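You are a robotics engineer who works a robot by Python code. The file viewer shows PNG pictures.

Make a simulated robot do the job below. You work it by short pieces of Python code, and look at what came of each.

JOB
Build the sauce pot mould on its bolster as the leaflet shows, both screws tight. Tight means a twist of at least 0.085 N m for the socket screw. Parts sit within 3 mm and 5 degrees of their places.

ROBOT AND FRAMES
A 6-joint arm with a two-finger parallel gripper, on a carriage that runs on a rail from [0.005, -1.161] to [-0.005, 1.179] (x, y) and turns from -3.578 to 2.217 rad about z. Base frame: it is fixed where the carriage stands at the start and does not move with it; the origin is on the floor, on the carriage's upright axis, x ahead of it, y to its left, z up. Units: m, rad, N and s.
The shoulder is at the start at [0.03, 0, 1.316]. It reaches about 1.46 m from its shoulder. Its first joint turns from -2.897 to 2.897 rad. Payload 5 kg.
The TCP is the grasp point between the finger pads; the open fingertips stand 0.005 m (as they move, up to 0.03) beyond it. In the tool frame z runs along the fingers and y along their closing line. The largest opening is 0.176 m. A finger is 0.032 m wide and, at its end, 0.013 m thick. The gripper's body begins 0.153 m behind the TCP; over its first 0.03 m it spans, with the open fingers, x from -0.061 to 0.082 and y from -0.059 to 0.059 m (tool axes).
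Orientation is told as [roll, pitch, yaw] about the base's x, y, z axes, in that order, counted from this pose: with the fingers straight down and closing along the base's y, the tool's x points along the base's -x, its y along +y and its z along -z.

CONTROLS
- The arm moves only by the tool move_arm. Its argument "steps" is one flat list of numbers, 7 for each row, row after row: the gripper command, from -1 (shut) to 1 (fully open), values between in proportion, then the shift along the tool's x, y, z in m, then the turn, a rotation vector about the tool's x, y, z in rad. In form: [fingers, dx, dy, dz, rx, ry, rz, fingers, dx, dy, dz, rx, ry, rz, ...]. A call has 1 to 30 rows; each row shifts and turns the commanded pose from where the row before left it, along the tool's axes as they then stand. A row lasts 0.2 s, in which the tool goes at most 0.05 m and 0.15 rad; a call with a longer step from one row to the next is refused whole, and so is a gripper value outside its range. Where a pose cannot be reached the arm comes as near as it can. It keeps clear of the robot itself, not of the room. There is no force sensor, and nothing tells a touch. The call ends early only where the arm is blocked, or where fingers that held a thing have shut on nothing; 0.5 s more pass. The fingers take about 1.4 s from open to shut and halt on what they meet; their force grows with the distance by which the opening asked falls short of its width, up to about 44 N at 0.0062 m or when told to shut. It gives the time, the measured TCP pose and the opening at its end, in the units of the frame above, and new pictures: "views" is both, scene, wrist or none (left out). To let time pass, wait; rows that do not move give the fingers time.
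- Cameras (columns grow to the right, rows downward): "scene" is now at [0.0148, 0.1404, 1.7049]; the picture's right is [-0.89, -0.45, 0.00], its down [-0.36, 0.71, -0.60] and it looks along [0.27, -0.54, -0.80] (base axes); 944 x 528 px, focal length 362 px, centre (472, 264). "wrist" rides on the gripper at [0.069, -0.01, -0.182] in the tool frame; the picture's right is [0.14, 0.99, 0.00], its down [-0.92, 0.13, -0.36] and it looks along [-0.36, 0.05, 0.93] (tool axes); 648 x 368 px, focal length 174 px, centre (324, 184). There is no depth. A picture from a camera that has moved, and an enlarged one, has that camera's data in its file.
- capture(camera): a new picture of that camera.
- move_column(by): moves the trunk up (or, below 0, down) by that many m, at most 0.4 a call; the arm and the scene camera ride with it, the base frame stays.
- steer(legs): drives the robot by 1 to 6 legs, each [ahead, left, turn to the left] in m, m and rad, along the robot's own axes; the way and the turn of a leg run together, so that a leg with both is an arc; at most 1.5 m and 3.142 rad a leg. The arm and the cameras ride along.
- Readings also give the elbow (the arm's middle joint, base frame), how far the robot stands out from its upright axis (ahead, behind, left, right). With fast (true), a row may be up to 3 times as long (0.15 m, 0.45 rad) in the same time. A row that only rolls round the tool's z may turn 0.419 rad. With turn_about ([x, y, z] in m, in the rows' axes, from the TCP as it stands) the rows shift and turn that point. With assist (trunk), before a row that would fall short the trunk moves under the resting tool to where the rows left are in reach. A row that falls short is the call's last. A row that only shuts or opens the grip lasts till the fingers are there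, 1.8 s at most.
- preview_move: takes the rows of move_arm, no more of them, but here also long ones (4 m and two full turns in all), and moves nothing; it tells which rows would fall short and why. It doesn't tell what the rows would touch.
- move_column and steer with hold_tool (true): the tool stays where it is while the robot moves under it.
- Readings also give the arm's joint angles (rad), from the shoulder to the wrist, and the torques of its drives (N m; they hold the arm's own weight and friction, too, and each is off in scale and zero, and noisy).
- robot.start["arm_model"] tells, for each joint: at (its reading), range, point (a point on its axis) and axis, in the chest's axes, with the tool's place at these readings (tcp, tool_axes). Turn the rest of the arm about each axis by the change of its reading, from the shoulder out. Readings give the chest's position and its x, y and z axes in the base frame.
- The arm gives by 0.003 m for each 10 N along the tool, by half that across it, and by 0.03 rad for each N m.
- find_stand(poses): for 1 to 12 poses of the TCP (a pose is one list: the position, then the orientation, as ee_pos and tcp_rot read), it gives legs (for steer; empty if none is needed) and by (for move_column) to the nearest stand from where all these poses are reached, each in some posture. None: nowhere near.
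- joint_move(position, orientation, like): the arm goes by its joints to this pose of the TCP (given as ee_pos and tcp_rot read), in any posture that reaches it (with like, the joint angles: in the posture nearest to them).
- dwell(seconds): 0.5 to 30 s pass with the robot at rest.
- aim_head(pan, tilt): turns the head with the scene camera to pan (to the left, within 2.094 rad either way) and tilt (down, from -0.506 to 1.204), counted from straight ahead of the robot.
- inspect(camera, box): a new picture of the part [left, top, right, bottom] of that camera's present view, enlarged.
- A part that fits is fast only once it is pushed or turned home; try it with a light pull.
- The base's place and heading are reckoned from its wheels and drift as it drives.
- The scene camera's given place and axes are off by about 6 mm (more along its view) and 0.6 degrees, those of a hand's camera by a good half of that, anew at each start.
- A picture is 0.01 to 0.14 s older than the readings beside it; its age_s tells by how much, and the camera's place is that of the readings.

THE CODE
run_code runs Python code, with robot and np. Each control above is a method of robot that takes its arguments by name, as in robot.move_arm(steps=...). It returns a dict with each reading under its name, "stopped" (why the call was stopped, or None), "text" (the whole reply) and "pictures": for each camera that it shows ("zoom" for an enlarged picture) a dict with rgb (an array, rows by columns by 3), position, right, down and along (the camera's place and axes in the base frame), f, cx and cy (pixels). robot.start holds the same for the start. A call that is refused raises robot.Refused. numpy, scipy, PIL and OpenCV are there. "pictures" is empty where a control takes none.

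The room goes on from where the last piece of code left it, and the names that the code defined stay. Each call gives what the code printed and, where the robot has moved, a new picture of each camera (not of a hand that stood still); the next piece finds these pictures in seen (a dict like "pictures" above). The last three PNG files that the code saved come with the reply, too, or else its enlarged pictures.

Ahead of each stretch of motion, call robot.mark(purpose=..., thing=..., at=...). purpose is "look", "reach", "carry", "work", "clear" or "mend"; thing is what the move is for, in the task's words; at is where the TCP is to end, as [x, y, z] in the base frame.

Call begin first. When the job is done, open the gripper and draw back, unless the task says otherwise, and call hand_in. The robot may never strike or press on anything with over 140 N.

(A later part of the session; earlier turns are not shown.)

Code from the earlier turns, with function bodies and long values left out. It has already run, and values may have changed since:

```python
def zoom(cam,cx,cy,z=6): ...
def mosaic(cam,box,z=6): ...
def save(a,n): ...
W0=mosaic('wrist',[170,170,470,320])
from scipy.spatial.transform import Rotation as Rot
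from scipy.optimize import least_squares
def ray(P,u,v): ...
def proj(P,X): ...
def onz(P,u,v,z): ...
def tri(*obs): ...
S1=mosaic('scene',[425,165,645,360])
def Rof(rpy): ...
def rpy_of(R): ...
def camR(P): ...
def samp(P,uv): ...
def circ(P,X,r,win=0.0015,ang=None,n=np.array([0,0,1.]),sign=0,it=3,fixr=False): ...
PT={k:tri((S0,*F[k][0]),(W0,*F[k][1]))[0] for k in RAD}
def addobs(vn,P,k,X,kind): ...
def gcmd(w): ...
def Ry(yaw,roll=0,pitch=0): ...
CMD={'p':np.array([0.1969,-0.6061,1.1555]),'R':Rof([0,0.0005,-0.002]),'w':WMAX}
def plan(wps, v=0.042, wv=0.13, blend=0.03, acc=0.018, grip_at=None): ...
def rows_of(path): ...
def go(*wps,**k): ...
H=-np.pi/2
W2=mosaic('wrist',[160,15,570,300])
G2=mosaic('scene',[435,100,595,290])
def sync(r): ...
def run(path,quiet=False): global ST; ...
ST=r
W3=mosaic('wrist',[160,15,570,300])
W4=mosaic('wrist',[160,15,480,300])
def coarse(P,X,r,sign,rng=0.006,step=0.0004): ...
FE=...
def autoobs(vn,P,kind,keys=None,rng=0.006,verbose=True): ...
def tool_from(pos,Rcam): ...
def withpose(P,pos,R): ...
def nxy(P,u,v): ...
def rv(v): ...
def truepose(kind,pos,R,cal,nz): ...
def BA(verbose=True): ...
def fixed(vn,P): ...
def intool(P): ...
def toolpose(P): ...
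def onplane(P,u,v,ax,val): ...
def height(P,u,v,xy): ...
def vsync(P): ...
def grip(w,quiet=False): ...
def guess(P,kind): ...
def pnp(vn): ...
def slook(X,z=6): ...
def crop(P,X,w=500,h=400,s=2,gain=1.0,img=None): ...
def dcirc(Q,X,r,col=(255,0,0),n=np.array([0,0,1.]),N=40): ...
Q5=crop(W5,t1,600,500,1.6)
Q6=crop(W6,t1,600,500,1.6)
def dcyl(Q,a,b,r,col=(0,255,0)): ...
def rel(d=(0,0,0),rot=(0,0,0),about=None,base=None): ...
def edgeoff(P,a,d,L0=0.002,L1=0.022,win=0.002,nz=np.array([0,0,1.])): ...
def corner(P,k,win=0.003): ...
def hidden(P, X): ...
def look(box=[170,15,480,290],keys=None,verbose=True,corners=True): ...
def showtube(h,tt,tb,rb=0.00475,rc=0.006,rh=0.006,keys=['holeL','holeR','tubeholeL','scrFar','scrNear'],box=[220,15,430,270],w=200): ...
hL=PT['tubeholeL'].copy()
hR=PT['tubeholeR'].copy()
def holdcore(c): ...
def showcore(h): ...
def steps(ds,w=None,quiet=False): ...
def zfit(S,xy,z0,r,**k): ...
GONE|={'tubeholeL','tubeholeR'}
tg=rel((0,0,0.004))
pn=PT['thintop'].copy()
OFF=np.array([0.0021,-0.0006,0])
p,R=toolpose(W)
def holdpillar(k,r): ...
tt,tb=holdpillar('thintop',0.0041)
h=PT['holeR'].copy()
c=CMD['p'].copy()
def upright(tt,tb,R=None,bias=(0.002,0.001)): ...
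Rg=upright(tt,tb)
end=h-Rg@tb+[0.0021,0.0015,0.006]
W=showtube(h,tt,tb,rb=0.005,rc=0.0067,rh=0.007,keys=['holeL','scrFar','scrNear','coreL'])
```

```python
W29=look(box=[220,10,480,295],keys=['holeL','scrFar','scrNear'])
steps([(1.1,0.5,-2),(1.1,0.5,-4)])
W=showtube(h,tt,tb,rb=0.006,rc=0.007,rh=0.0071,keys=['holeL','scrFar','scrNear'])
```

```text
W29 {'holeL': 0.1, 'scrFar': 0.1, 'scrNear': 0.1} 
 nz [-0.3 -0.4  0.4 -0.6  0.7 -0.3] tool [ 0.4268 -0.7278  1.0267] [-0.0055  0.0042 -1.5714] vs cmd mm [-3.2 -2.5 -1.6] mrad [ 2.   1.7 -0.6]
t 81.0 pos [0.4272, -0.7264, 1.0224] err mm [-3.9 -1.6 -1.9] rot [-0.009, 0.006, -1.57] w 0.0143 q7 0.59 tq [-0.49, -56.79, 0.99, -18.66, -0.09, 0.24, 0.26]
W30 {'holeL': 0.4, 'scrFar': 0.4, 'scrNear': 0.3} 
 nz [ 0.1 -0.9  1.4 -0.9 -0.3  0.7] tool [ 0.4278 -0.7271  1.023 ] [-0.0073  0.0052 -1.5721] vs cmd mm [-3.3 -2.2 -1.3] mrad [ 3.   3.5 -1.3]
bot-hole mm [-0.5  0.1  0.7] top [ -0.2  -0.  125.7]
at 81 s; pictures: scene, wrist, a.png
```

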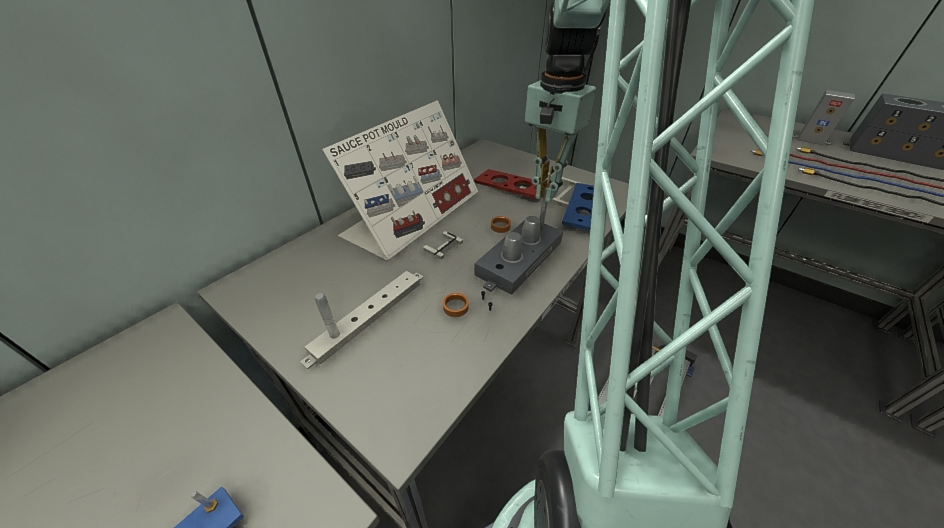

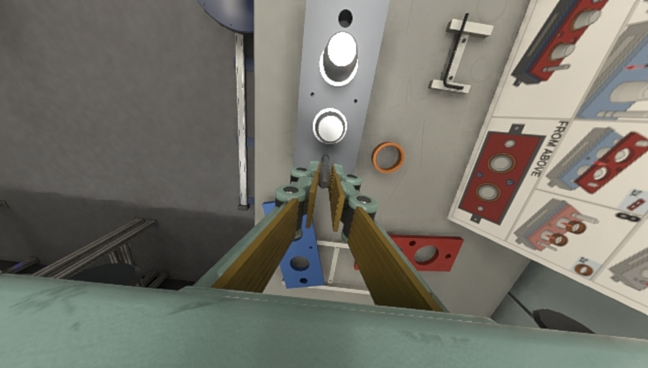

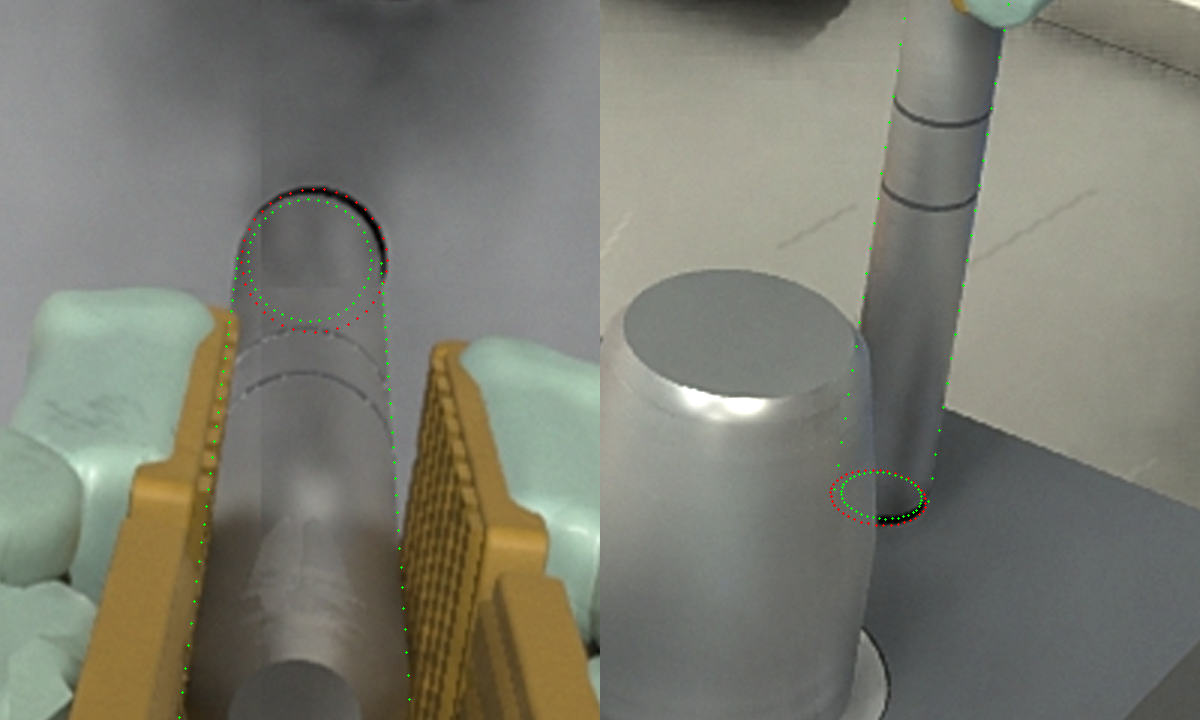

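```python
steps([(0.3,0,-1.5),(0.3,-0.1,-4),(0.2,-0.3,-9),(0,-0.5,-16),(-0.2,-0.7,-23),(-0.3,-0.8,-29),(-0.3,-0.8,-34),(-0.3,-0.8,-37)])
W=showtube(h,tt,tb,rb=0.006,rc=0.007,rh=0.0071,keys=['holeL','scrFar','scrNear'],box=[220,0,430,240])
print(circ(intool(W),tt,0.0041,win=0.002),tt)
```

```text
t 82.7 pos [0.4278, -0.7257, 0.9924] err mm [-3.  -0.1  5.1] rot [-0.007, 0.006, -1.57] w 0.0143 q7 0.59 tq [-1.71, -46.68, 0.82, -13.56, -0.14, -0.39, 0.35]
W31 {'holeL': 0.1, 'scrFar': 0.2, 'scrNear': 0.0} 
 nz [-0.1 -0.1  0.5  0.2  0.1  0.4] tool [ 0.4283 -0.7266  0.9928] [-0.0061  0.0053 -1.5717] vs cmd mm [-2.5 -0.9  5.5] mrad [ 3.1  2.3 -0.9]
bot-hole mm [  0.1   0.6 -29.5] top [ 0.3  0.5 95.5]
(array([ 0.0003, -0.0004, -0.0063]), np.float64(0.004008867096178428), 0.031357500325720614) [ 0.0003 -0.0005 -0.0063]
at 83 s; pictures: scene, wrist, a.png
```

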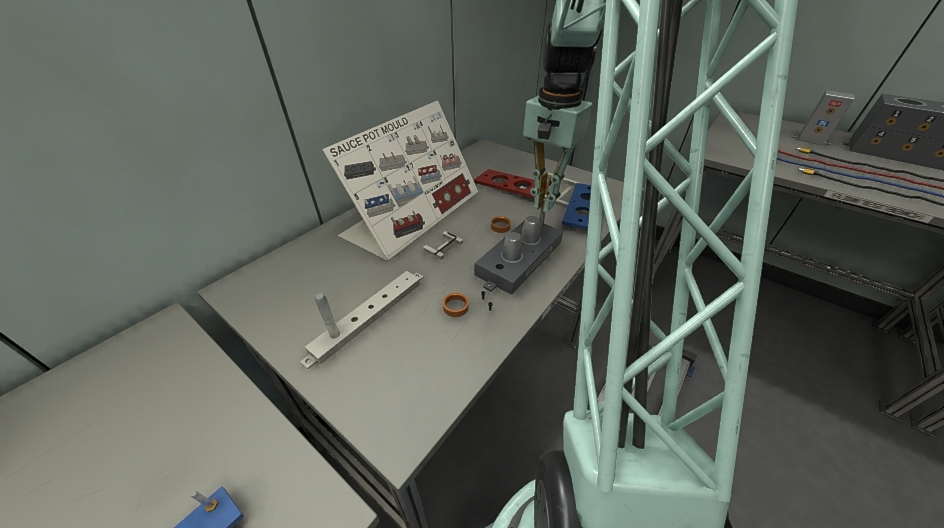

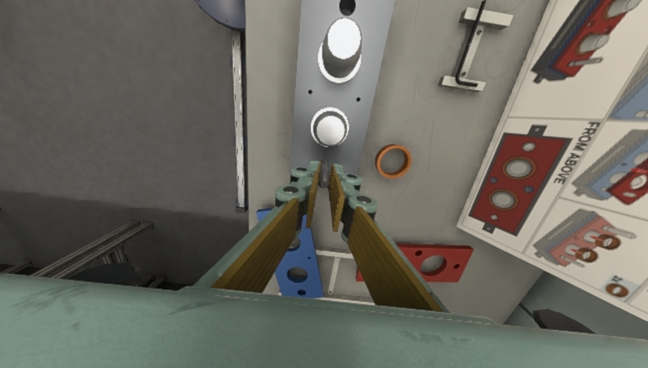

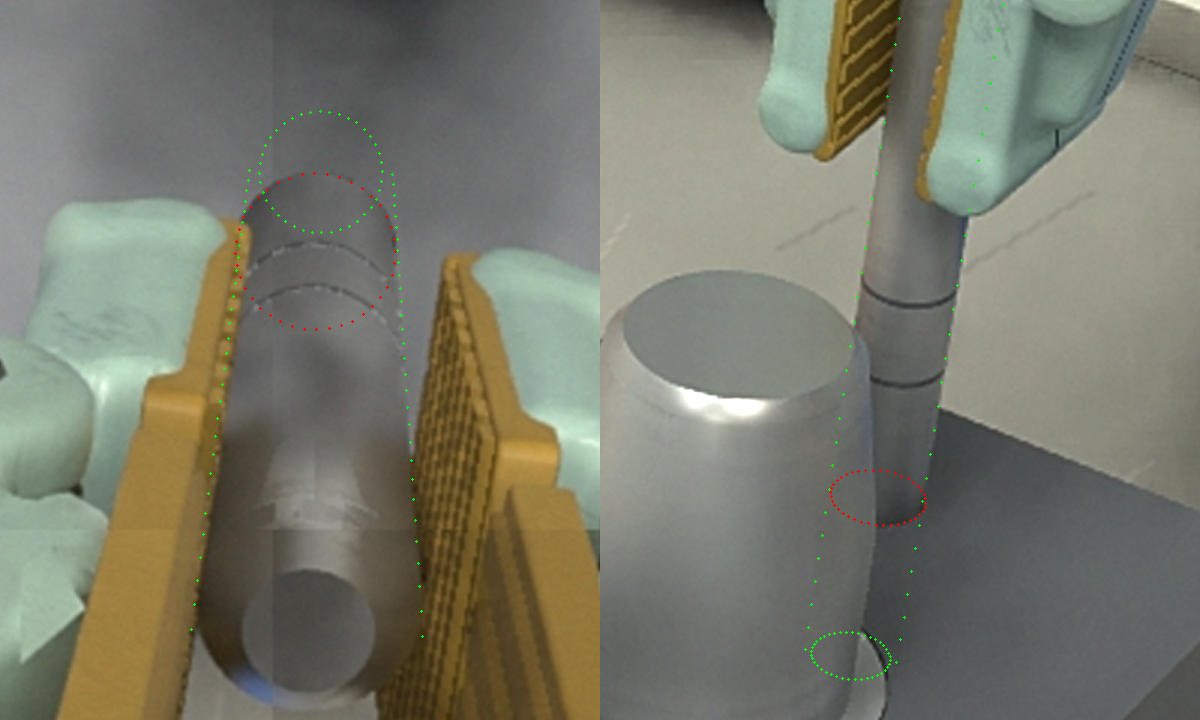

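```python
robot.mark(purpose='work',thing='thin guide pillar',at=[h[0],h[1],0.993])
steps([(0,0,5),(0,0,9.5)])
W=showtube(h,tt,tb,rb=0.006,rc=0.007,rh=0.0071,keys=['holeL','scrFar','scrNear'],box=[220,0,430,240])
```

```text
t 83.5 pos [0.4283, -0.7263, 0.9961] err mm [-2.5 -0.7 -0.7] rot [-0.007, 0.006, -1.57] w 0.0143 q7 0.59 tq [-0.06, -56.96, -0.7, -18.38, -0.08, -0.03, 0.04]
W32 {'holeL': 0.0, 'scrFar': 0.1, 'scrNear': 0.1} 
 nz [-0.  -0.1  0.1 -0.2  0.1  0.3] tool [ 0.4284 -0.7265  0.9955] [-0.0057  0.0042 -1.5714] vs cmd mm [-2.4 -0.9 -1.2] mrad [ 2.   1.9 -0.6]
bot-hole mm [  0.2   0.6 -26.7] top [ 0.3  0.6 98.3]
at 84 s; pictures: scene, wrist, a.png
```

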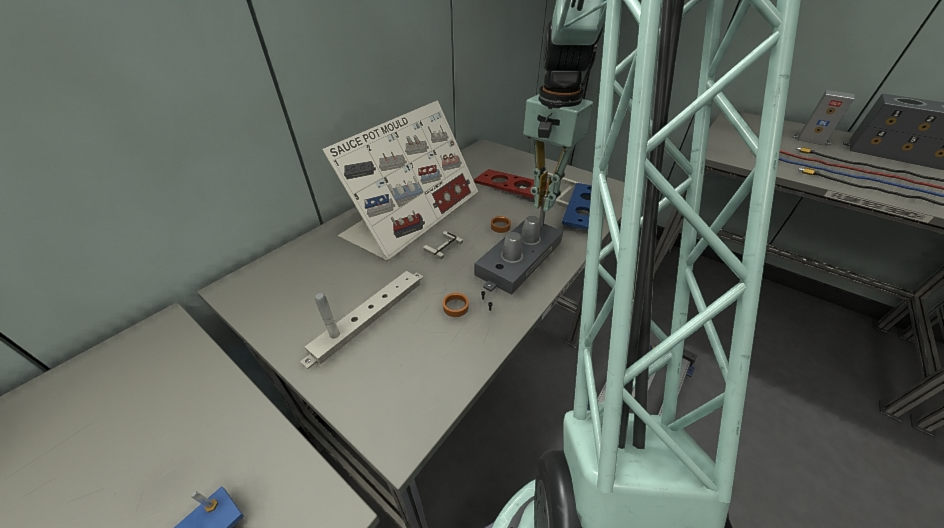

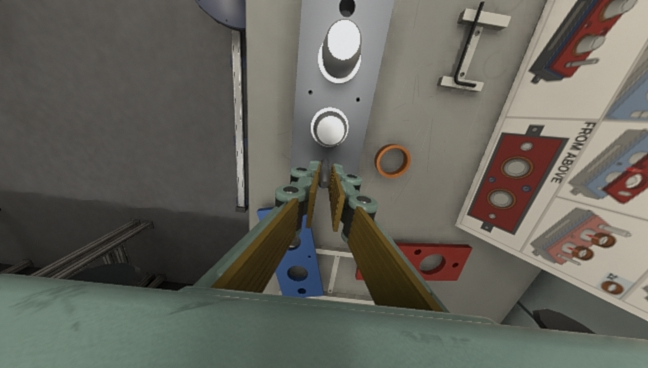

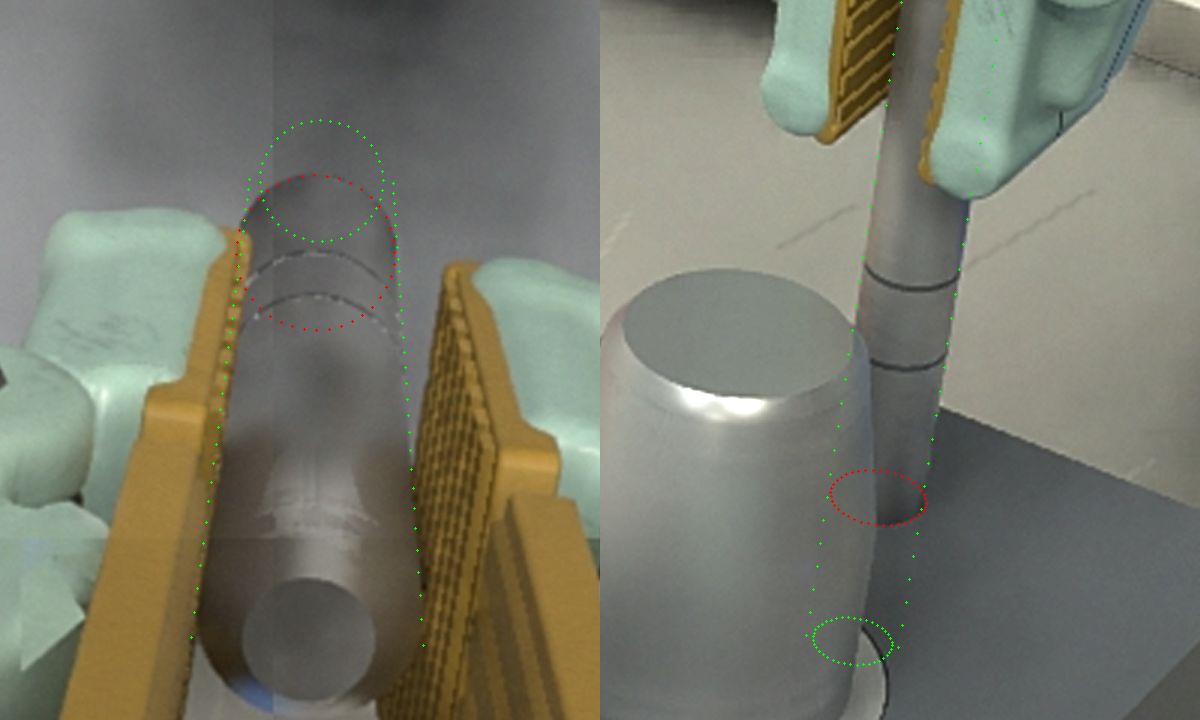

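```python
steps([(0,-0.3,-4),(0,-0.3,-9),(0,-0.3,-13),(0,-0.3,-16.5)])
W=showtube(h,tt,tb,rb=0.006,rc=0.007,rh=0.0071,keys=['holeL','scrFar','scrNear'],box=[220,0,430,240]);print(circ(intool(W),tt,0.0041,win=0.002))
a=W['Q2']['rgb']
steps([(0,0,7),(0,0,13),(0,0,16)])
W=showtube(h,tt,tb,rb=0.006,rc=0.007,rh=0.0071,keys=['holeL','scrFar','scrNear'],box=[220,0,430,240]);print(circ(intool(W),tt,0.0041,win=0.002))
save(np.hstack([a,W['Q2']['rgb']]),'a.png')
```

```text
t 84.8 pos [0.4277, -0.7239, 0.9913] err mm [-3.1  2.  11. ] rot [-0.004, 0.0, -1.57] w 0.0143 q7 0.593 tq [0.59, -35.75, 0.45, -9.07, 0.24, -0.04, 0.12]
W33 {'holeL': 0.2, 'scrFar': 0.2, 'scrNear': 0.2} 
 nz [-0.2 -0.4  0.8 -0.2  0.3  0. ] tool [ 0.4283 -0.7262  0.9909] [-0.004  -0.0021 -1.5718] vs cmd mm [-2.5 -0.3 10.6] mrad [-4.3  0.2 -1. ]
bot-hole mm [  0.3   0.1 -31.4] top [ 0.2  0.9 93.6]
(array([-0.0006, -0.0003, -0.0063]), np.float64(0.004044144800680706), 0.029159494194643497)
t 85.7 pos [0.4285, -0.7256, 0.9957] err mm [-2.3  0.3 -0.6] rot [-0.01, 0.007, -1.571] w 0.0143 q7 0.592 tq [-0.39, -57.17, 1.61, -17.3, 0.12, -0.15, 0.1]
W34 {'holeL': 0.2, 'scrFar': 0.1, 'scrNear': 0.2} 
 nz [-0.1 -0.8  0.6 -1.1  0.1  0.5] tool [ 0.4288 -0.7267  0.9947] [-0.0082  0.0054 -1.5719] vs cmd mm [-2.1 -0.7 -1.5] mrad [ 3.2  4.3 -1.1]
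bot-hole mm [  0.3   0.5 -27.5] top [ 0.7  0.4 97.5]
(array([-0.0004, -0.0003, -0.0063]), np.float64(0.004055808928128079), 0.03037089495592339)
at 86 s; pictures: scene, wrist, a.png
```

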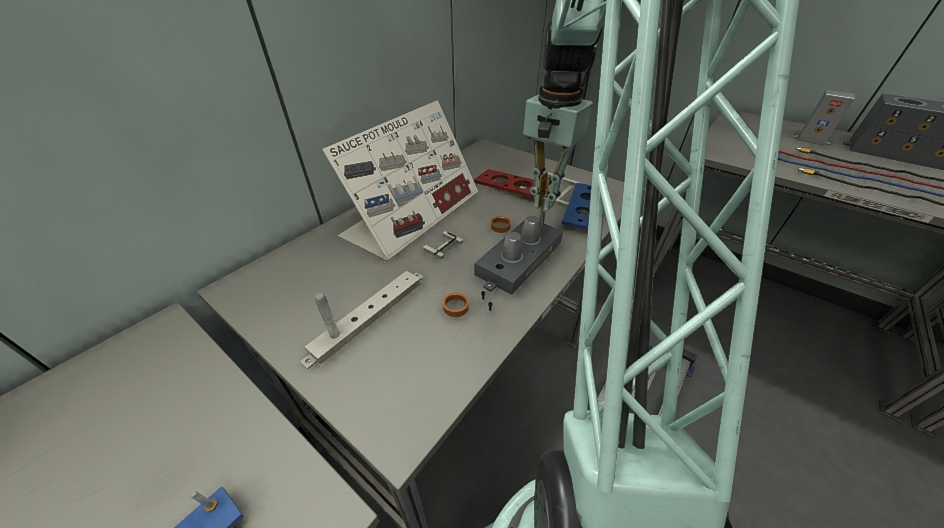

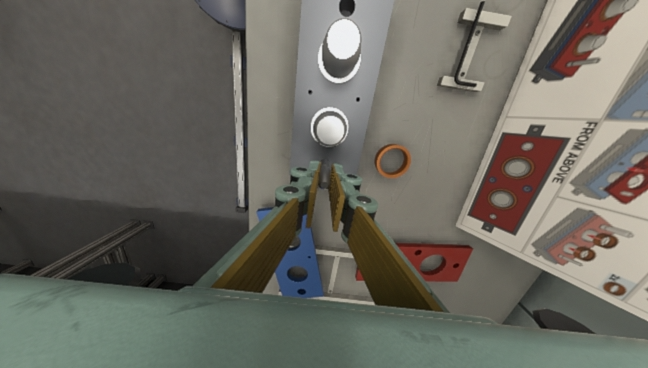

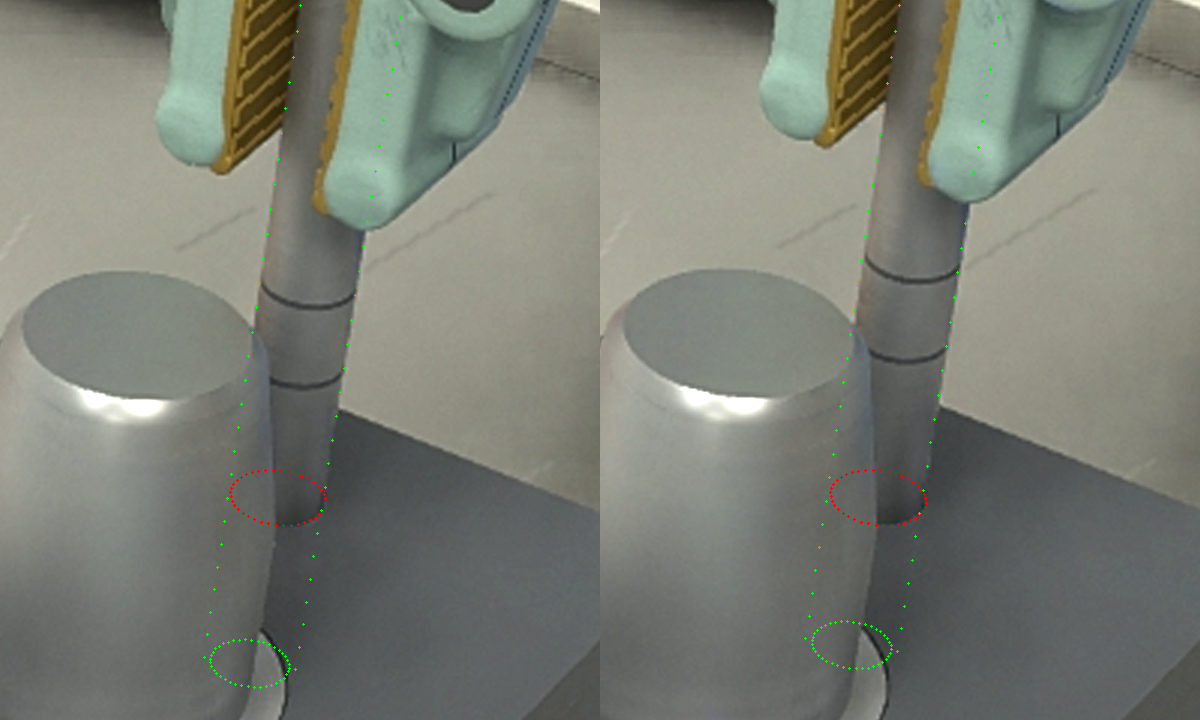

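```python
steps([(-0.3,0,-3),(-0.3,0,-5.5)],quiet=True)
robot.mark(purpose='clear',thing='thin guide pillar',at=[h[0],h[1],1.065])
grip(0.034,quiet=True);GONE.add('holeR')
c=CMD['p'].copy();pn=PT['thicktop'].copy();OFF=np.array([0.0021,-0.0004,0])
robot.mark(purpose='reach',thing='thick guide pillar',at=[pn[0],pn[1],0.991])
go(([c[0],c[1],1.065],None,None),(OFF+[pn[0],pn[1],1.065],Ry(H),0.038),(OFF+[pn[0],pn[1],0.991],None,0.034))
W=look(box=[270,100,378,260],keys=['rh1','rh2','thicktop'],corners=False)
p,R=toolpose(W);e=R.T@(pn-p);print('pillar in tool',e)
save(crop(W,pn,500,400,1)['rgb'],'a.png')
if abs(e[1]+0.0005)<0.002 and abs(e[0])<0.003:
    tg=rel((e[1]+0.0005,0,0));run([(tg[0],tg[1],0.028),(tg[0],tg[1],0.0)])
    tt,tb=holdpillar('thicktop',0.0071);print(tt,tb)
    h=PT['holeL'].copy();c=CMD['p'].copy()
    robot.mark(purpose='carry',thing='thick guide pillar',at=[h[0],h[1],0.992])
    Rg=upright(tt,tb);end=h-Rg@tb+[0.0027,0.002,0.006]
    go(([c[0],c[1],1.055],None,None),([end[0],end[1],1.06],Rg,None),(end,None,None))
    W=showtube(h,tt,tb,rb=0.009,rc=0.01,rh=0.0101,keys=['rh1','rh2','coreL','coreR'],box=[270,50,480,290])
```

```text
t 91.5 pos [0.5857, -0.1721, 0.9895] err mm [-2.3  0.6 -1.5] rot [-0.008, 0.005, -1.573] w 0.0335 q7 1.475 tq [0.8, -44.01, 0.59, -15.14, 0.1, 0.19, 0.15]
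W35 {'rh1': 0.1, 'rh2': 0.2, 'thicktop': 0.3} 
 nz [-0.5  0.8  0.2 -0.2  0.1  1. ] tool [ 0.5851 -0.1732  0.9902] [-0.0085  0.0057 -1.5717] vs cmd mm [-2.9 -0.4 -0.8] mrad [ 5.7  8.5 -0.8]
pillar in tool [ 0.0009  0.0008 -0.0067]
t 92.3 pos [0.5861, -0.1726, 0.9906] err mm [-3.1  0.1 -0.4] rot [-0.003, 0.001, -1.572] w 0.02 q7 1.48 tq [-0.48, -41.76, 1.0, -15.35, -0.13, 0.09, 0.21]
W36 None 
 nz [0. 0. 0. 0. 0. 0.] tool [ 0.5858 -0.1728  0.989 ] [-0.0008  0.0034 -1.5748] vs cmd mm [-3.4 -0.1 -2. ] mrad [ 3.4  0.7 -4. ]
moved [-0.0004  0.0004  0.    ] 0.00704243670432208 0.02403130843029724
[ 0.001  -0.0003 -0.0079] [0.0001 0.0002 0.1171]
t 95.6 pos [0.4258, -0.529, 1.0263] err mm [-4.   0.1 -0.3] rot [-0.006, 0.005, -1.573] w 0.02 q7 0.775 tq [-0.45, -41.7, 0.88, -17.48, -0.1, -0.3, 0.04]
W37 {'rh1': 0.1, 'rh2': 0.2, 'coreL': 0.7, 'coreR': 0.2, 'cLF': 0.5, 'cLN': 0.4, 'cRF': 0.2} 
 nz [ 0.5 -0.  -0.8  0.2  0.4  0.1] tool [ 0.426  -0.5293  1.0259] [-0.0052  0.0064 -1.5737] vs cmd mm [-3.8 -0.1 -0.7] mrad [ 1.5  2.3 -2.9]
bot-hole mm [-1.4  2.   5.3] top [ -1.2   2.1 130.3]
at 96 s; pictures: scene, wrist, a.png
```

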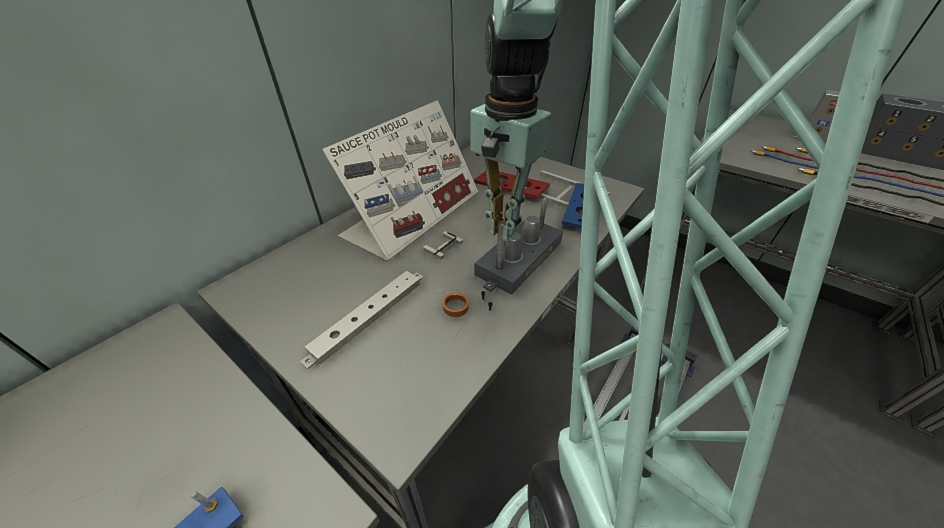

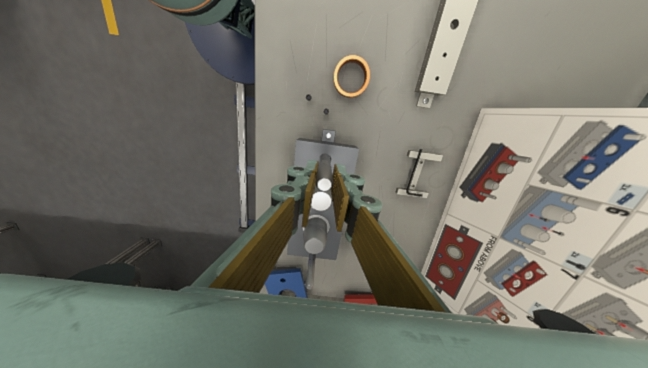

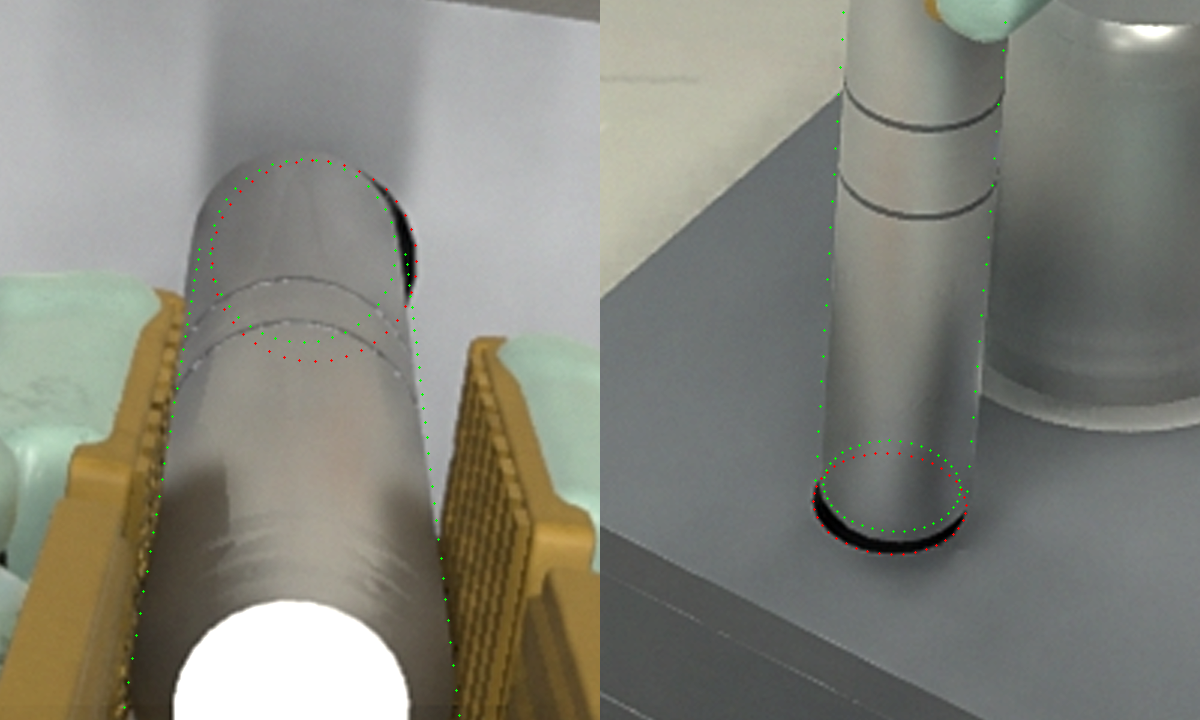

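```python
tb=tb+[0,-0.0006,0.001];tt=tt+[-0.0004,0,0.001]
tg=rel((0.0017,-0.0015,-0.0035),(0,-0.004,0),about=CMD['p']+[0,0,-0.118])
run([(tg[0]+[0,0,0.002],tg[1],0),(tg[0],tg[1],0)])
W=showtube(h,tt,tb,rb=0.0093,rc=0.01,rh=0.0101,keys=['rh1','rh2','coreL','coreR'],box=[270,50,480,290])
```

```text
t 96.3 pos [0.4279, -0.5284, 1.0214] err mm [-3.1  2.2 -1.7] rot [-0.006, 0.005, -1.573] w 0.02 q7 0.777 tq [-0.35, -43.63, 0.47, -16.49, 0.09, 0.18, 0.21]
W38 {'rh1': 0.1, 'rh2': 0.2, 'coreL': 1.0, 'coreR': 0.0, 'cLF': 0.6, 'cLN': 0.5, 'cRF': 0.1} 
 nz [ 0.3  0.2  0.7  0.4  0.7 -0.2] tool [ 0.4279 -0.5307  1.0226] [-0.0047  0.0081 -1.5739] vs cmd mm [-3.1 -0.  -0.6] mrad [ 3.2  5.7 -3.1]
bot-hole mm [0.1 0.8 0.9] top [  0.7   0.3 125.9]
at 96 s; pictures: scene, wrist, a.png
```

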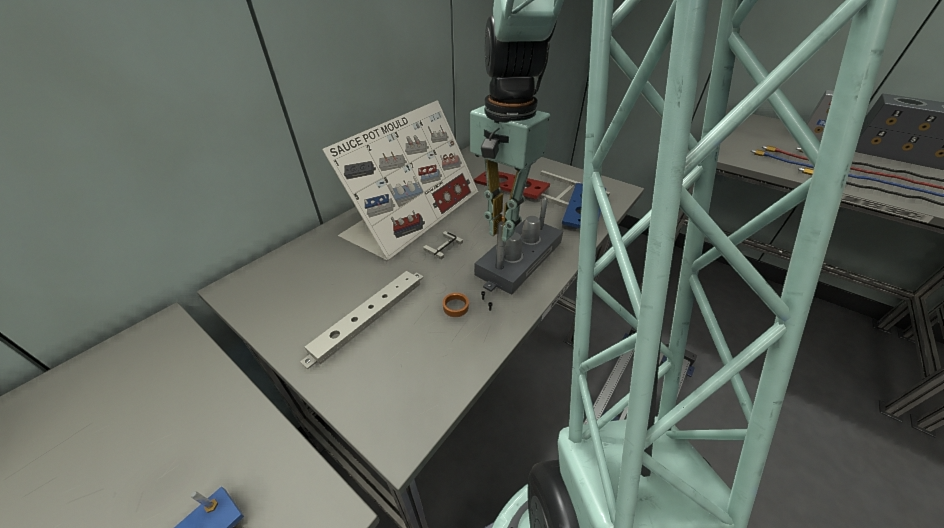

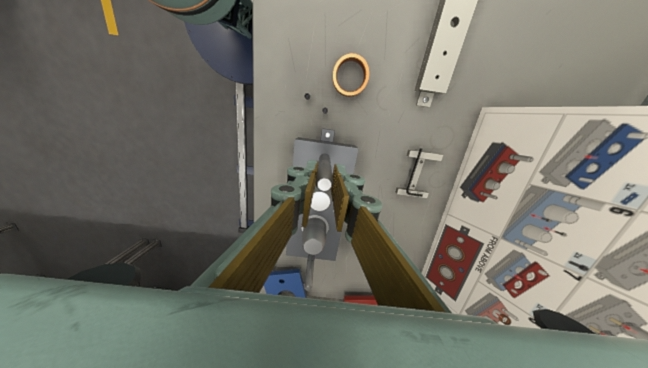

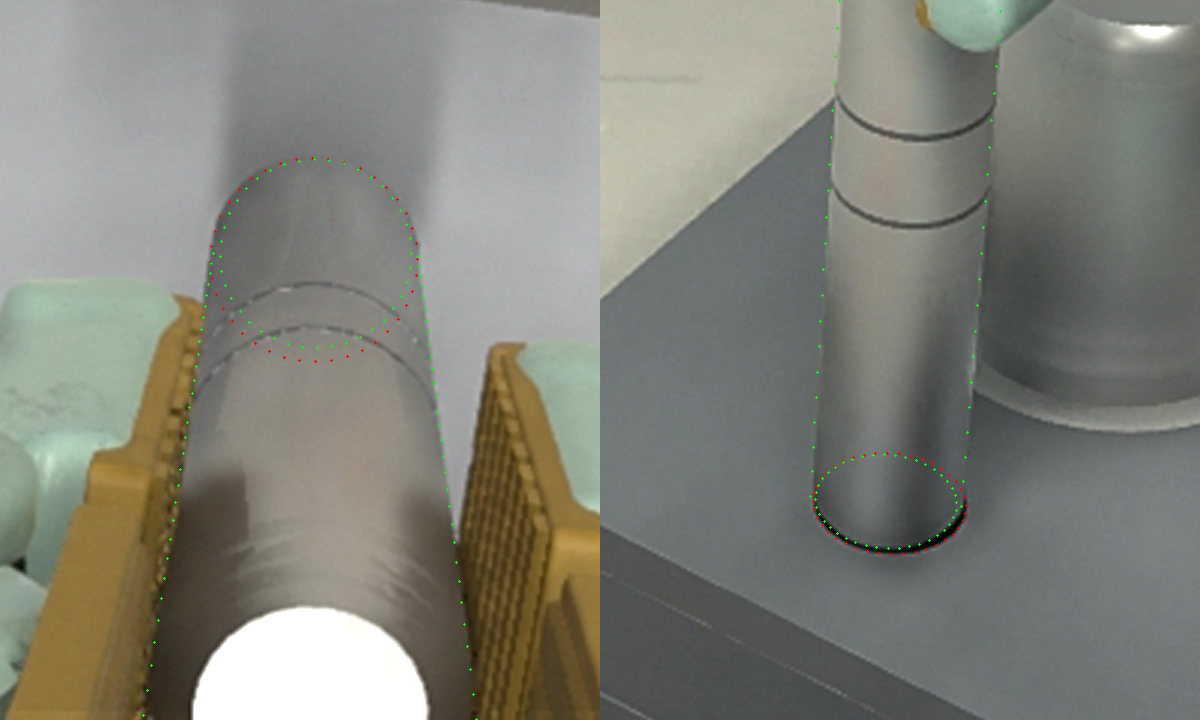

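```python
W38=W
steps([(-0.3,-1.1,-0.3),(-0.3,-1.1,-1.2),(-0.3,-1.1,-4),(-0.4,-1.0,-9),(-0.5,-0.9,-16),(-0.6,-0.8,-23),(-0.7,-0.8,-29),(-0.7,-0.8,-33),(-0.7,-0.8,-35.5)])
W=showtube(h,tt,tb,rb=0.0093,rc=0.01,rh=0.0101,keys=['rh1','rh2','coreL','coreR'],box=[270,50,480,290]);print(circ(intool(W),tt,0.0071,win=0.002),tt)
```

```text
t 98.3 pos [0.427, -0.5303, 0.9917] err mm [-3.3  1.1  4.1] rot [-0.004, 0.007, -1.573] w 0.02 q7 0.77 tq [-1.93, -35.73, -0.32, -12.65, 0.0, 0.06, 0.35]
W39 {'rh1': 0.3, 'coreL': 0.5, 'coreR': 0.3, 'cLF': 0.6, 'cLN': 0.3, 'cRF': 0.4} 
 nz [ 0.5  0.2 -0.6 -0.9  0.2  0.9] tool [ 0.4275 -0.5308  0.9926] [-0.0027  0.0079 -1.574 ] vs cmd mm [-2.9  0.6  4.9] mrad [ 2.9  3.7 -3.2]
bot-hole mm [ -0.2   0.7 -29.1] top [ 0.2  0.1 95.9]
(array([ 0.0007, -0.0004, -0.0069]), np.float64(0.007096371714553273), 0.0261648927177472) [ 0.0006 -0.0003 -0.0069]
at 98 s; pictures: scene, wrist, a.png
```

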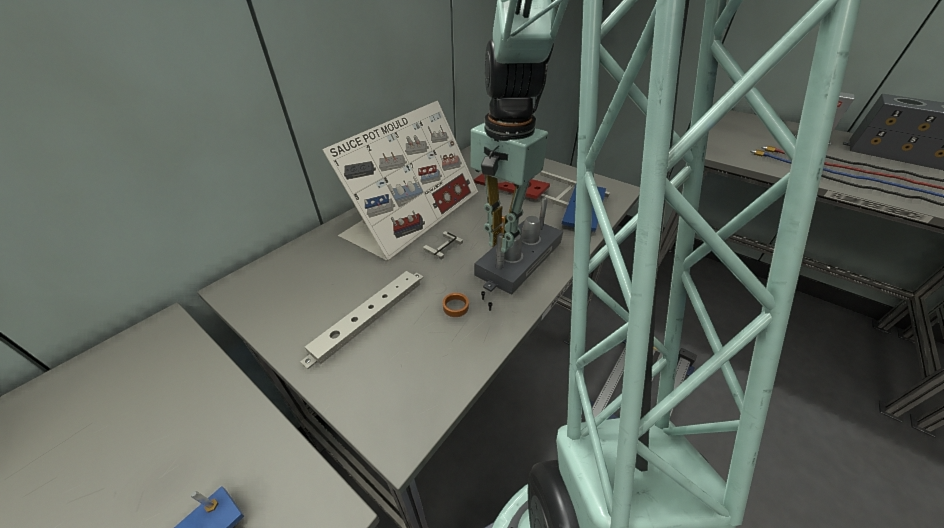

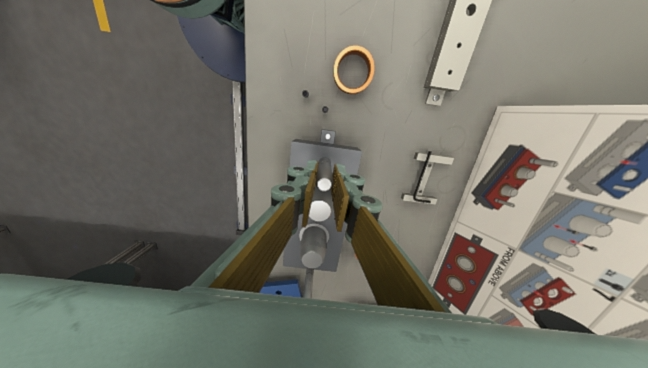

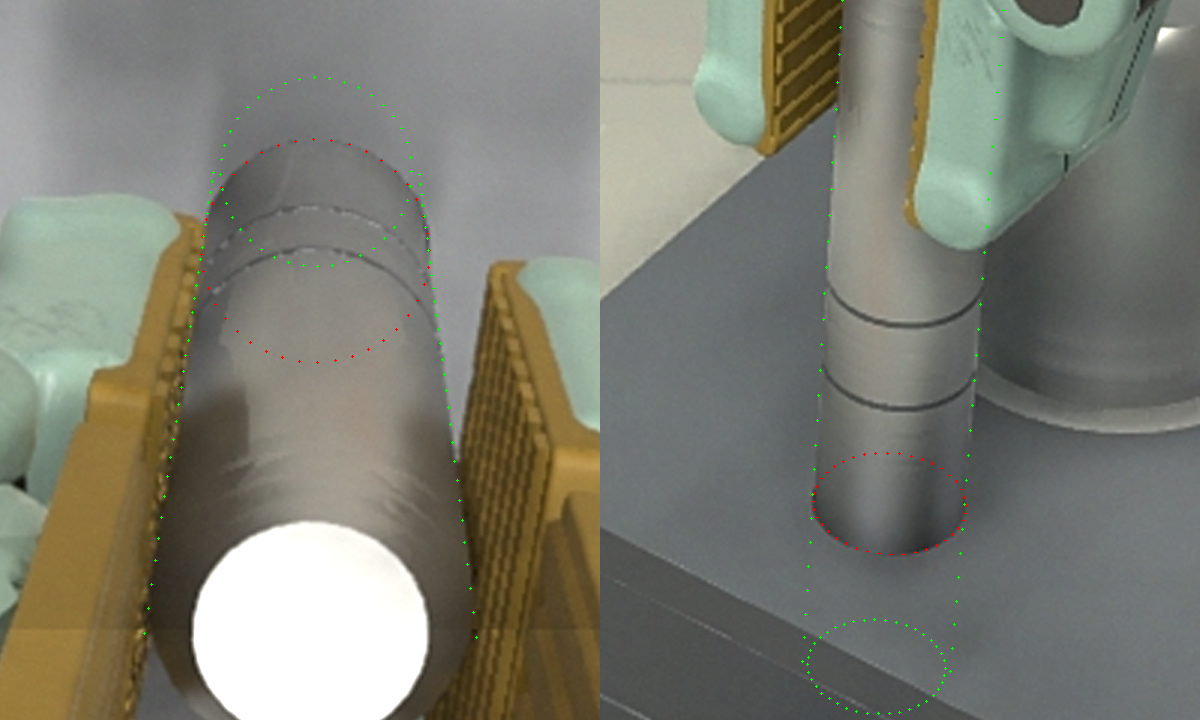

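```python
W39=W
A=fixed('S1',S1)
bl={'bBig':((1099,177),0.0103),'bSmall':((1064,405),0.0073),'bS1':((1009,270),0.0033),'bS2':((1158.5,299),0.0033),'bC1':((1091,234),0.0235),'bC2':((1075,337),0.0235)}
for k,(uv,r_) in bl.items():
    X,r2,e=circ(A,onz(A,*uv,0.891),r_,win=0.002)
    Y,r3,e3=circ(W29,X,r2,win=0.003)
    T_,er=tri((A,*proj(A,X)),(W29,*proj(W29,Y)))
    print(k,X,round(r2,5),round(e,2),'|',Y,round(r3,5),round(e3,2),'|',T_,er,hidden(W29,X))
Q=crop(W29,[0.5,-0.93,0.89],1400,620,1,1.2);save(Q['rgb'],'a.png');QP=Q
print([onz(A,*uv,0.891) for uv in [(946,413),(1174,460),(1202,174),(1006,139)]])
```

```text
bBig [ 0.4185 -1.0362  0.891 ] 0.01023 0.11 | [ 0.419 -1.038  0.891] 0.01025 0.07 | [ 0.4192 -1.0403  0.8888] [0.2, 0.2] True
bSmall [ 0.3651 -0.8477  0.891 ] 0.00731 0.08 | [ 0.3646 -0.848   0.891 ] 0.00868 0.3 | [ 0.3648 -0.8477  0.8912] [0.3, 0.3] True
bS1 [ 0.4245 -0.9327  0.891 ] 0.0033 0.09 | [ 0.425  -0.9343  0.891 ] 0.00329 0.05 | [ 0.4251 -0.9359  0.889 ] [0.1, 0.1] False
bS2 [ 0.3591 -0.9512  0.891 ] 0.00326 0.11 | [ 0.3603 -0.9505  0.891 ] 0.00196 0.26 | [ 0.3596 -0.9518  0.8901] [0.6, 0.6] True
bC1 [ 0.4038 -0.9843  0.891 ] 0.02331 0.08 | [ 0.4043 -0.9858  0.891 ] 0.0234 0.04 | [ 0.4043 -0.9876  0.8891] [0.2, 0.2] True
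bC2 [ 0.3798 -0.8996  0.891 ] 0.02334 0.09 | [ 0.3796 -0.9008  0.891 ] 0.02421 0.26 | [ 0.3798 -0.901   0.8903] [0.4, 0.4] True
[array([ 0.4051, -0.8126,  0.891 ]), array([ 0.3137, -0.839 ,  0.891 ]), array([ 0.3783, -1.0699,  0.891 ]), array([ 0.4707, -1.044 ,  0.891 ])]
at 98 s; pictures: a.png
```

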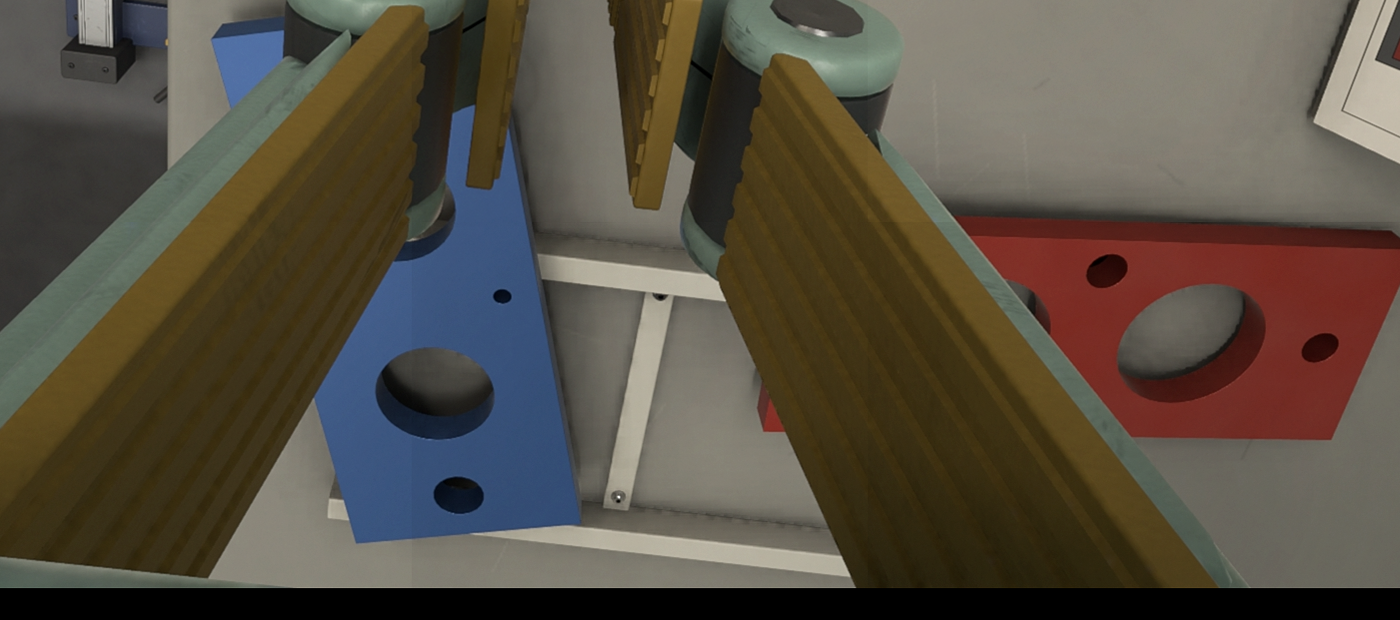

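```python
T0,T3,T4,T5,T6=intool(W0),intool(W3),intool(W4),intool(Q5),intool(Q6)
for w,T,pts in [(0.1763,T0,[(1668,166),(1417,59),(1366,208)]),(0.0928,T3,[(975/.7,702/.7),(861/.7,647/.7),(837/.7,743/.7),(417/.7,624/.7),(535/.7,600/.7)]),(0.0448,T4,[(1246,978),(1110,901),(1083,1043),(753,909),(887,870)]),(0.0297,T5,[(834,346),(628,227),(589,453),(191,257),(392,190)]),(0.012,T6,[(727,343),(537,224),(537,224),(267,279),(451,210)])]:
    print(w,[onplane(T,*uv,0,x).round(4) for uv,x in zip(pts,[0.0166,0.016,-0.016,0.0166,0.016])])
print('rails',[onz(QP,*uv,0.8776) for uv in [(545,254),(545,280),(720,301),(330,499),(329,517)]])
G=fixed('S1',G2);W2f=fixed('W2',W2);p,R=toolpose(W2f)
for a,b in [((183,957),(975/.7,702/.7)),((671,938),(417/.7,624/.7)),((251,1072),(861/.7,647/.7)),((592,1057),(535/.7,600/.7))]:
    X,e=tri((G,*a),(W2f,*b));print(R.T@(X-p),e)
```

```text
0.1763 [array([ 0.0166,  0.1109, -0.0387]), array([0.016 , 0.0903, 0.0026]), array([-0.016 ,  0.0903,  0.0032])]
0.0928 [array([ 0.0166,  0.0673, -0.0153]), array([0.016 , 0.0478, 0.0249]), array([-0.016 ,  0.048 ,  0.0271]), array([ 0.0166, -0.0677, -0.0151]), array([ 0.016 , -0.0482,  0.0258])]
0.0448 [array([ 0.0166,  0.0424, -0.0128]), array([0.016 , 0.0233, 0.0302]), array([-0.016 ,  0.0232,  0.0289]), array([ 0.0166, -0.0422, -0.0127]), array([ 0.016 , -0.0235,  0.0296])]
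0.0297 [array([ 0.0166,  0.0343, -0.0135]), array([0.016 , 0.0151, 0.0277]), array([-0.016 ,  0.0153,  0.028 ]), array([ 0.0166, -0.0343, -0.0137]), array([ 0.016 , -0.0157,  0.0295])]
0.012 [array([ 0.0166,  0.0244, -0.015 ]), array([0.016 , 0.0055, 0.0266]), array([-0.016 ,  0.0143,  0.1539]), array([ 0.0166, -0.0243, -0.015 ]), array([ 0.016 , -0.0057,  0.0275])]
rails [array([ 0.4392, -0.9231,  0.8776]), array([ 0.4408, -0.9353,  0.8776]), array([ 0.5101, -0.9349,  0.8776]), array([ 0.3642, -1.0645,  0.8776]), array([ 0.3644, -1.0752,  0.8776])]
[ 0.0185  0.0646 -0.0225] [0.6, 0.6]
[ 0.0193 -0.0645 -0.024 ] [0.1, 0.1]
[0.0164 0.0474 0.0233] [0.0, 0.0]
[ 0.017  -0.0479  0.0221] [0.4, 0.4]
at 98 s; pictures: none, as the robot has not moved
```

```python
robot.mark(purpose='clear',thing='thick guide pillar',at=[h[0],h[1],1.07])
tg=rel((0,0,0.0045));run([(tg[0],tg[1],0.0),(tg[0],tg[1],0.04)],quiet=True);GONE.add('holeL')
c=CMD['p'].copy();OFF=np.array([0.0025,0.001,0.0005]);bc=np.array([0.3922,-0.944,0.8896]);yb=np.radians(-74.2)
robot.mark(purpose='reach',thing='blue plate',at=[bc[0],bc[1],0.907])
go(([c[0],c[1],1.07],None,0.055),([0.416,-0.78,1.07],Ry(yb),0.10),(OFF+[bc[0],bc[1],0.98],None,0.12),(OFF+[bc[0],bc[1],0.9085],None,0.115))
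W=look(box=[220,15,430,270],keys=['rh1'],corners=False)
def platemodel(rc,rs): return {'big':((0.0982,0),0.0103),'small':((-0.0982,0),0.0073),'c1':((0.044,0),rc),'c2':((-0.044,0),rc),'s1':((0,0.034),rs),'s2':((0,-0.034),rs)}
BLUE=platemodel(0.0234,0.0033)
def fitplate(P,M,c,Rp,keys=None,win=0.003,verbose=True,prior=None,sign=0):
    # pose (centre of top face, axes x: to the big hole, z: up) of a plate in P's frame
    c=np.array(c,float)
    for it in range(3):
        O=[];Xm=[];inf={}
        for k in (keys or M):
            m=np.r_[M[k][0],0];X=c+Rp@m;uv=proj(P,X);hh,ww=P['rgb'].shape[:2]
            if not(0<uv[0]<ww and 0<uv[1]<hh): continue
            Y,r_,e=circ(P,X,M[k][1],win=win if it==0 else 0.001,n=Rp[:,2],sign=sign)
            inf[k]=(round(r_*1000,2),round(e,2))
            if e<0.12 and abs(r_-M[k][1])<0.0004+0.02*r_: O.append(proj(P,Y));Xm.append(m)
        O=np.array(O);Xm=np.array(Xm)
        f=lambda x:np.r_[(proj(P,c+x[:3]+Xm@(rv(x[3:])@Rp).T)-O).ravel()/0.4,x[:3]/0.005,x[3:]/0.02]
        s=least_squares(f,np.zeros(6),x_scale=1e-3,loss='soft_l1');c=c+s.x[:3];Rp=rv(s.x[3:])@Rp
    if verbose: print(inf,'res px',(np.linalg.norm(s.fun[:-6].reshape(-1,2),axis=1)*0.4).round(2))
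    return c,Rp
def dplate(Q,M,c,Rp,col=(255,255,0)):
    for k in M: dcirc(Q,c+Rp@np.r_[M[k][0],0],M[k][1],col,n=Rp[:,2],N=30)
cp,Rp=fitplate(W,BLUE,bc,rv([0,0,yb]));print(cp,Rot.from_matrix(Rp).as_euler('xyz'))
p,R=toolpose(W);print('in tool',R.T@(cp-p),R.T@Rp)
Q=crop(W,bc,800,1100,0.8);dplate(Q,BLUE,cp,Rp)
S=slook(bc);Q2=crop(S,bc+[0,0,0.01],400,440,2,1.3);dplate(Q2,BLUE,cp,Rp)
for sy in(-1,1):
    for sx in(-1,1): dcirc(Q2,p+R@[sx*0.016,sy*ST['width']/2,0.024],0.0005)
save(np.hstack([Q['rgb'],Q2['rgb']]),'a.png')
S=slook(np.array([0.427,-0.63,0.96]));print('pillars',zfit(S,PT['holeL'],0.999,0.0071,win=0.002),zfit(S,PT['holeR'],0.999,0.0041,win=0.002));save(crop(S,[0.427,-0.62,0.95],500,480,2,1.3)['rgb'],'b.png');SP=S
```

```text
t 102.9 pos [0.3919, -0.9414, 0.9083] err mm [-2.8  1.6 -0.7] rot [0.0, 0.003, -1.293] w 0.1148 q7 0.141 tq [-0.34, -72.12, 1.31, -17.61, -0.1, -0.15, 0.13]
W40 None 
 nz [0. 0. 0. 0. 0. 0.] tool [ 0.3919 -0.9433  0.9086] [-0.0008  0.0031 -1.2966] vs cmd mm [-2.8 -0.3 -0.4] mrad [ 2.8  1.6 -1.6]
{'big': (np.float64(10.39), 0.05), 'small': (np.float64(7.53), 0.02), 'c1': (np.float64(23.53), 0.04), 'c2': (np.float64(23.57), 0.03), 's1': (np.float64(3.45), 0.04), 's2': (np.float64(3.48), 0.03)} res px [0.14 0.21 0.15 0.32 0.35 0.32]
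[ 0.3926 -0.9448  0.891 ] [-0.0013 -0.0024 -1.2961]
in tool [-0.0016  0.0003  0.0176] [[-1.      0.0005  0.0055]
 [ 0.0005  1.      0.0005]
 [-0.0055  0.0005 -1.    ]]
pillars (np.float64(0.999), array([-0.18, -0.11]), np.float64(0.00702), 0.05) (np.float64(0.9989), array([0.08, 0.04]), np.float64(0.00408), 0.12)
at 103 s; pictures: scene, wrist, a.png, b.png
```

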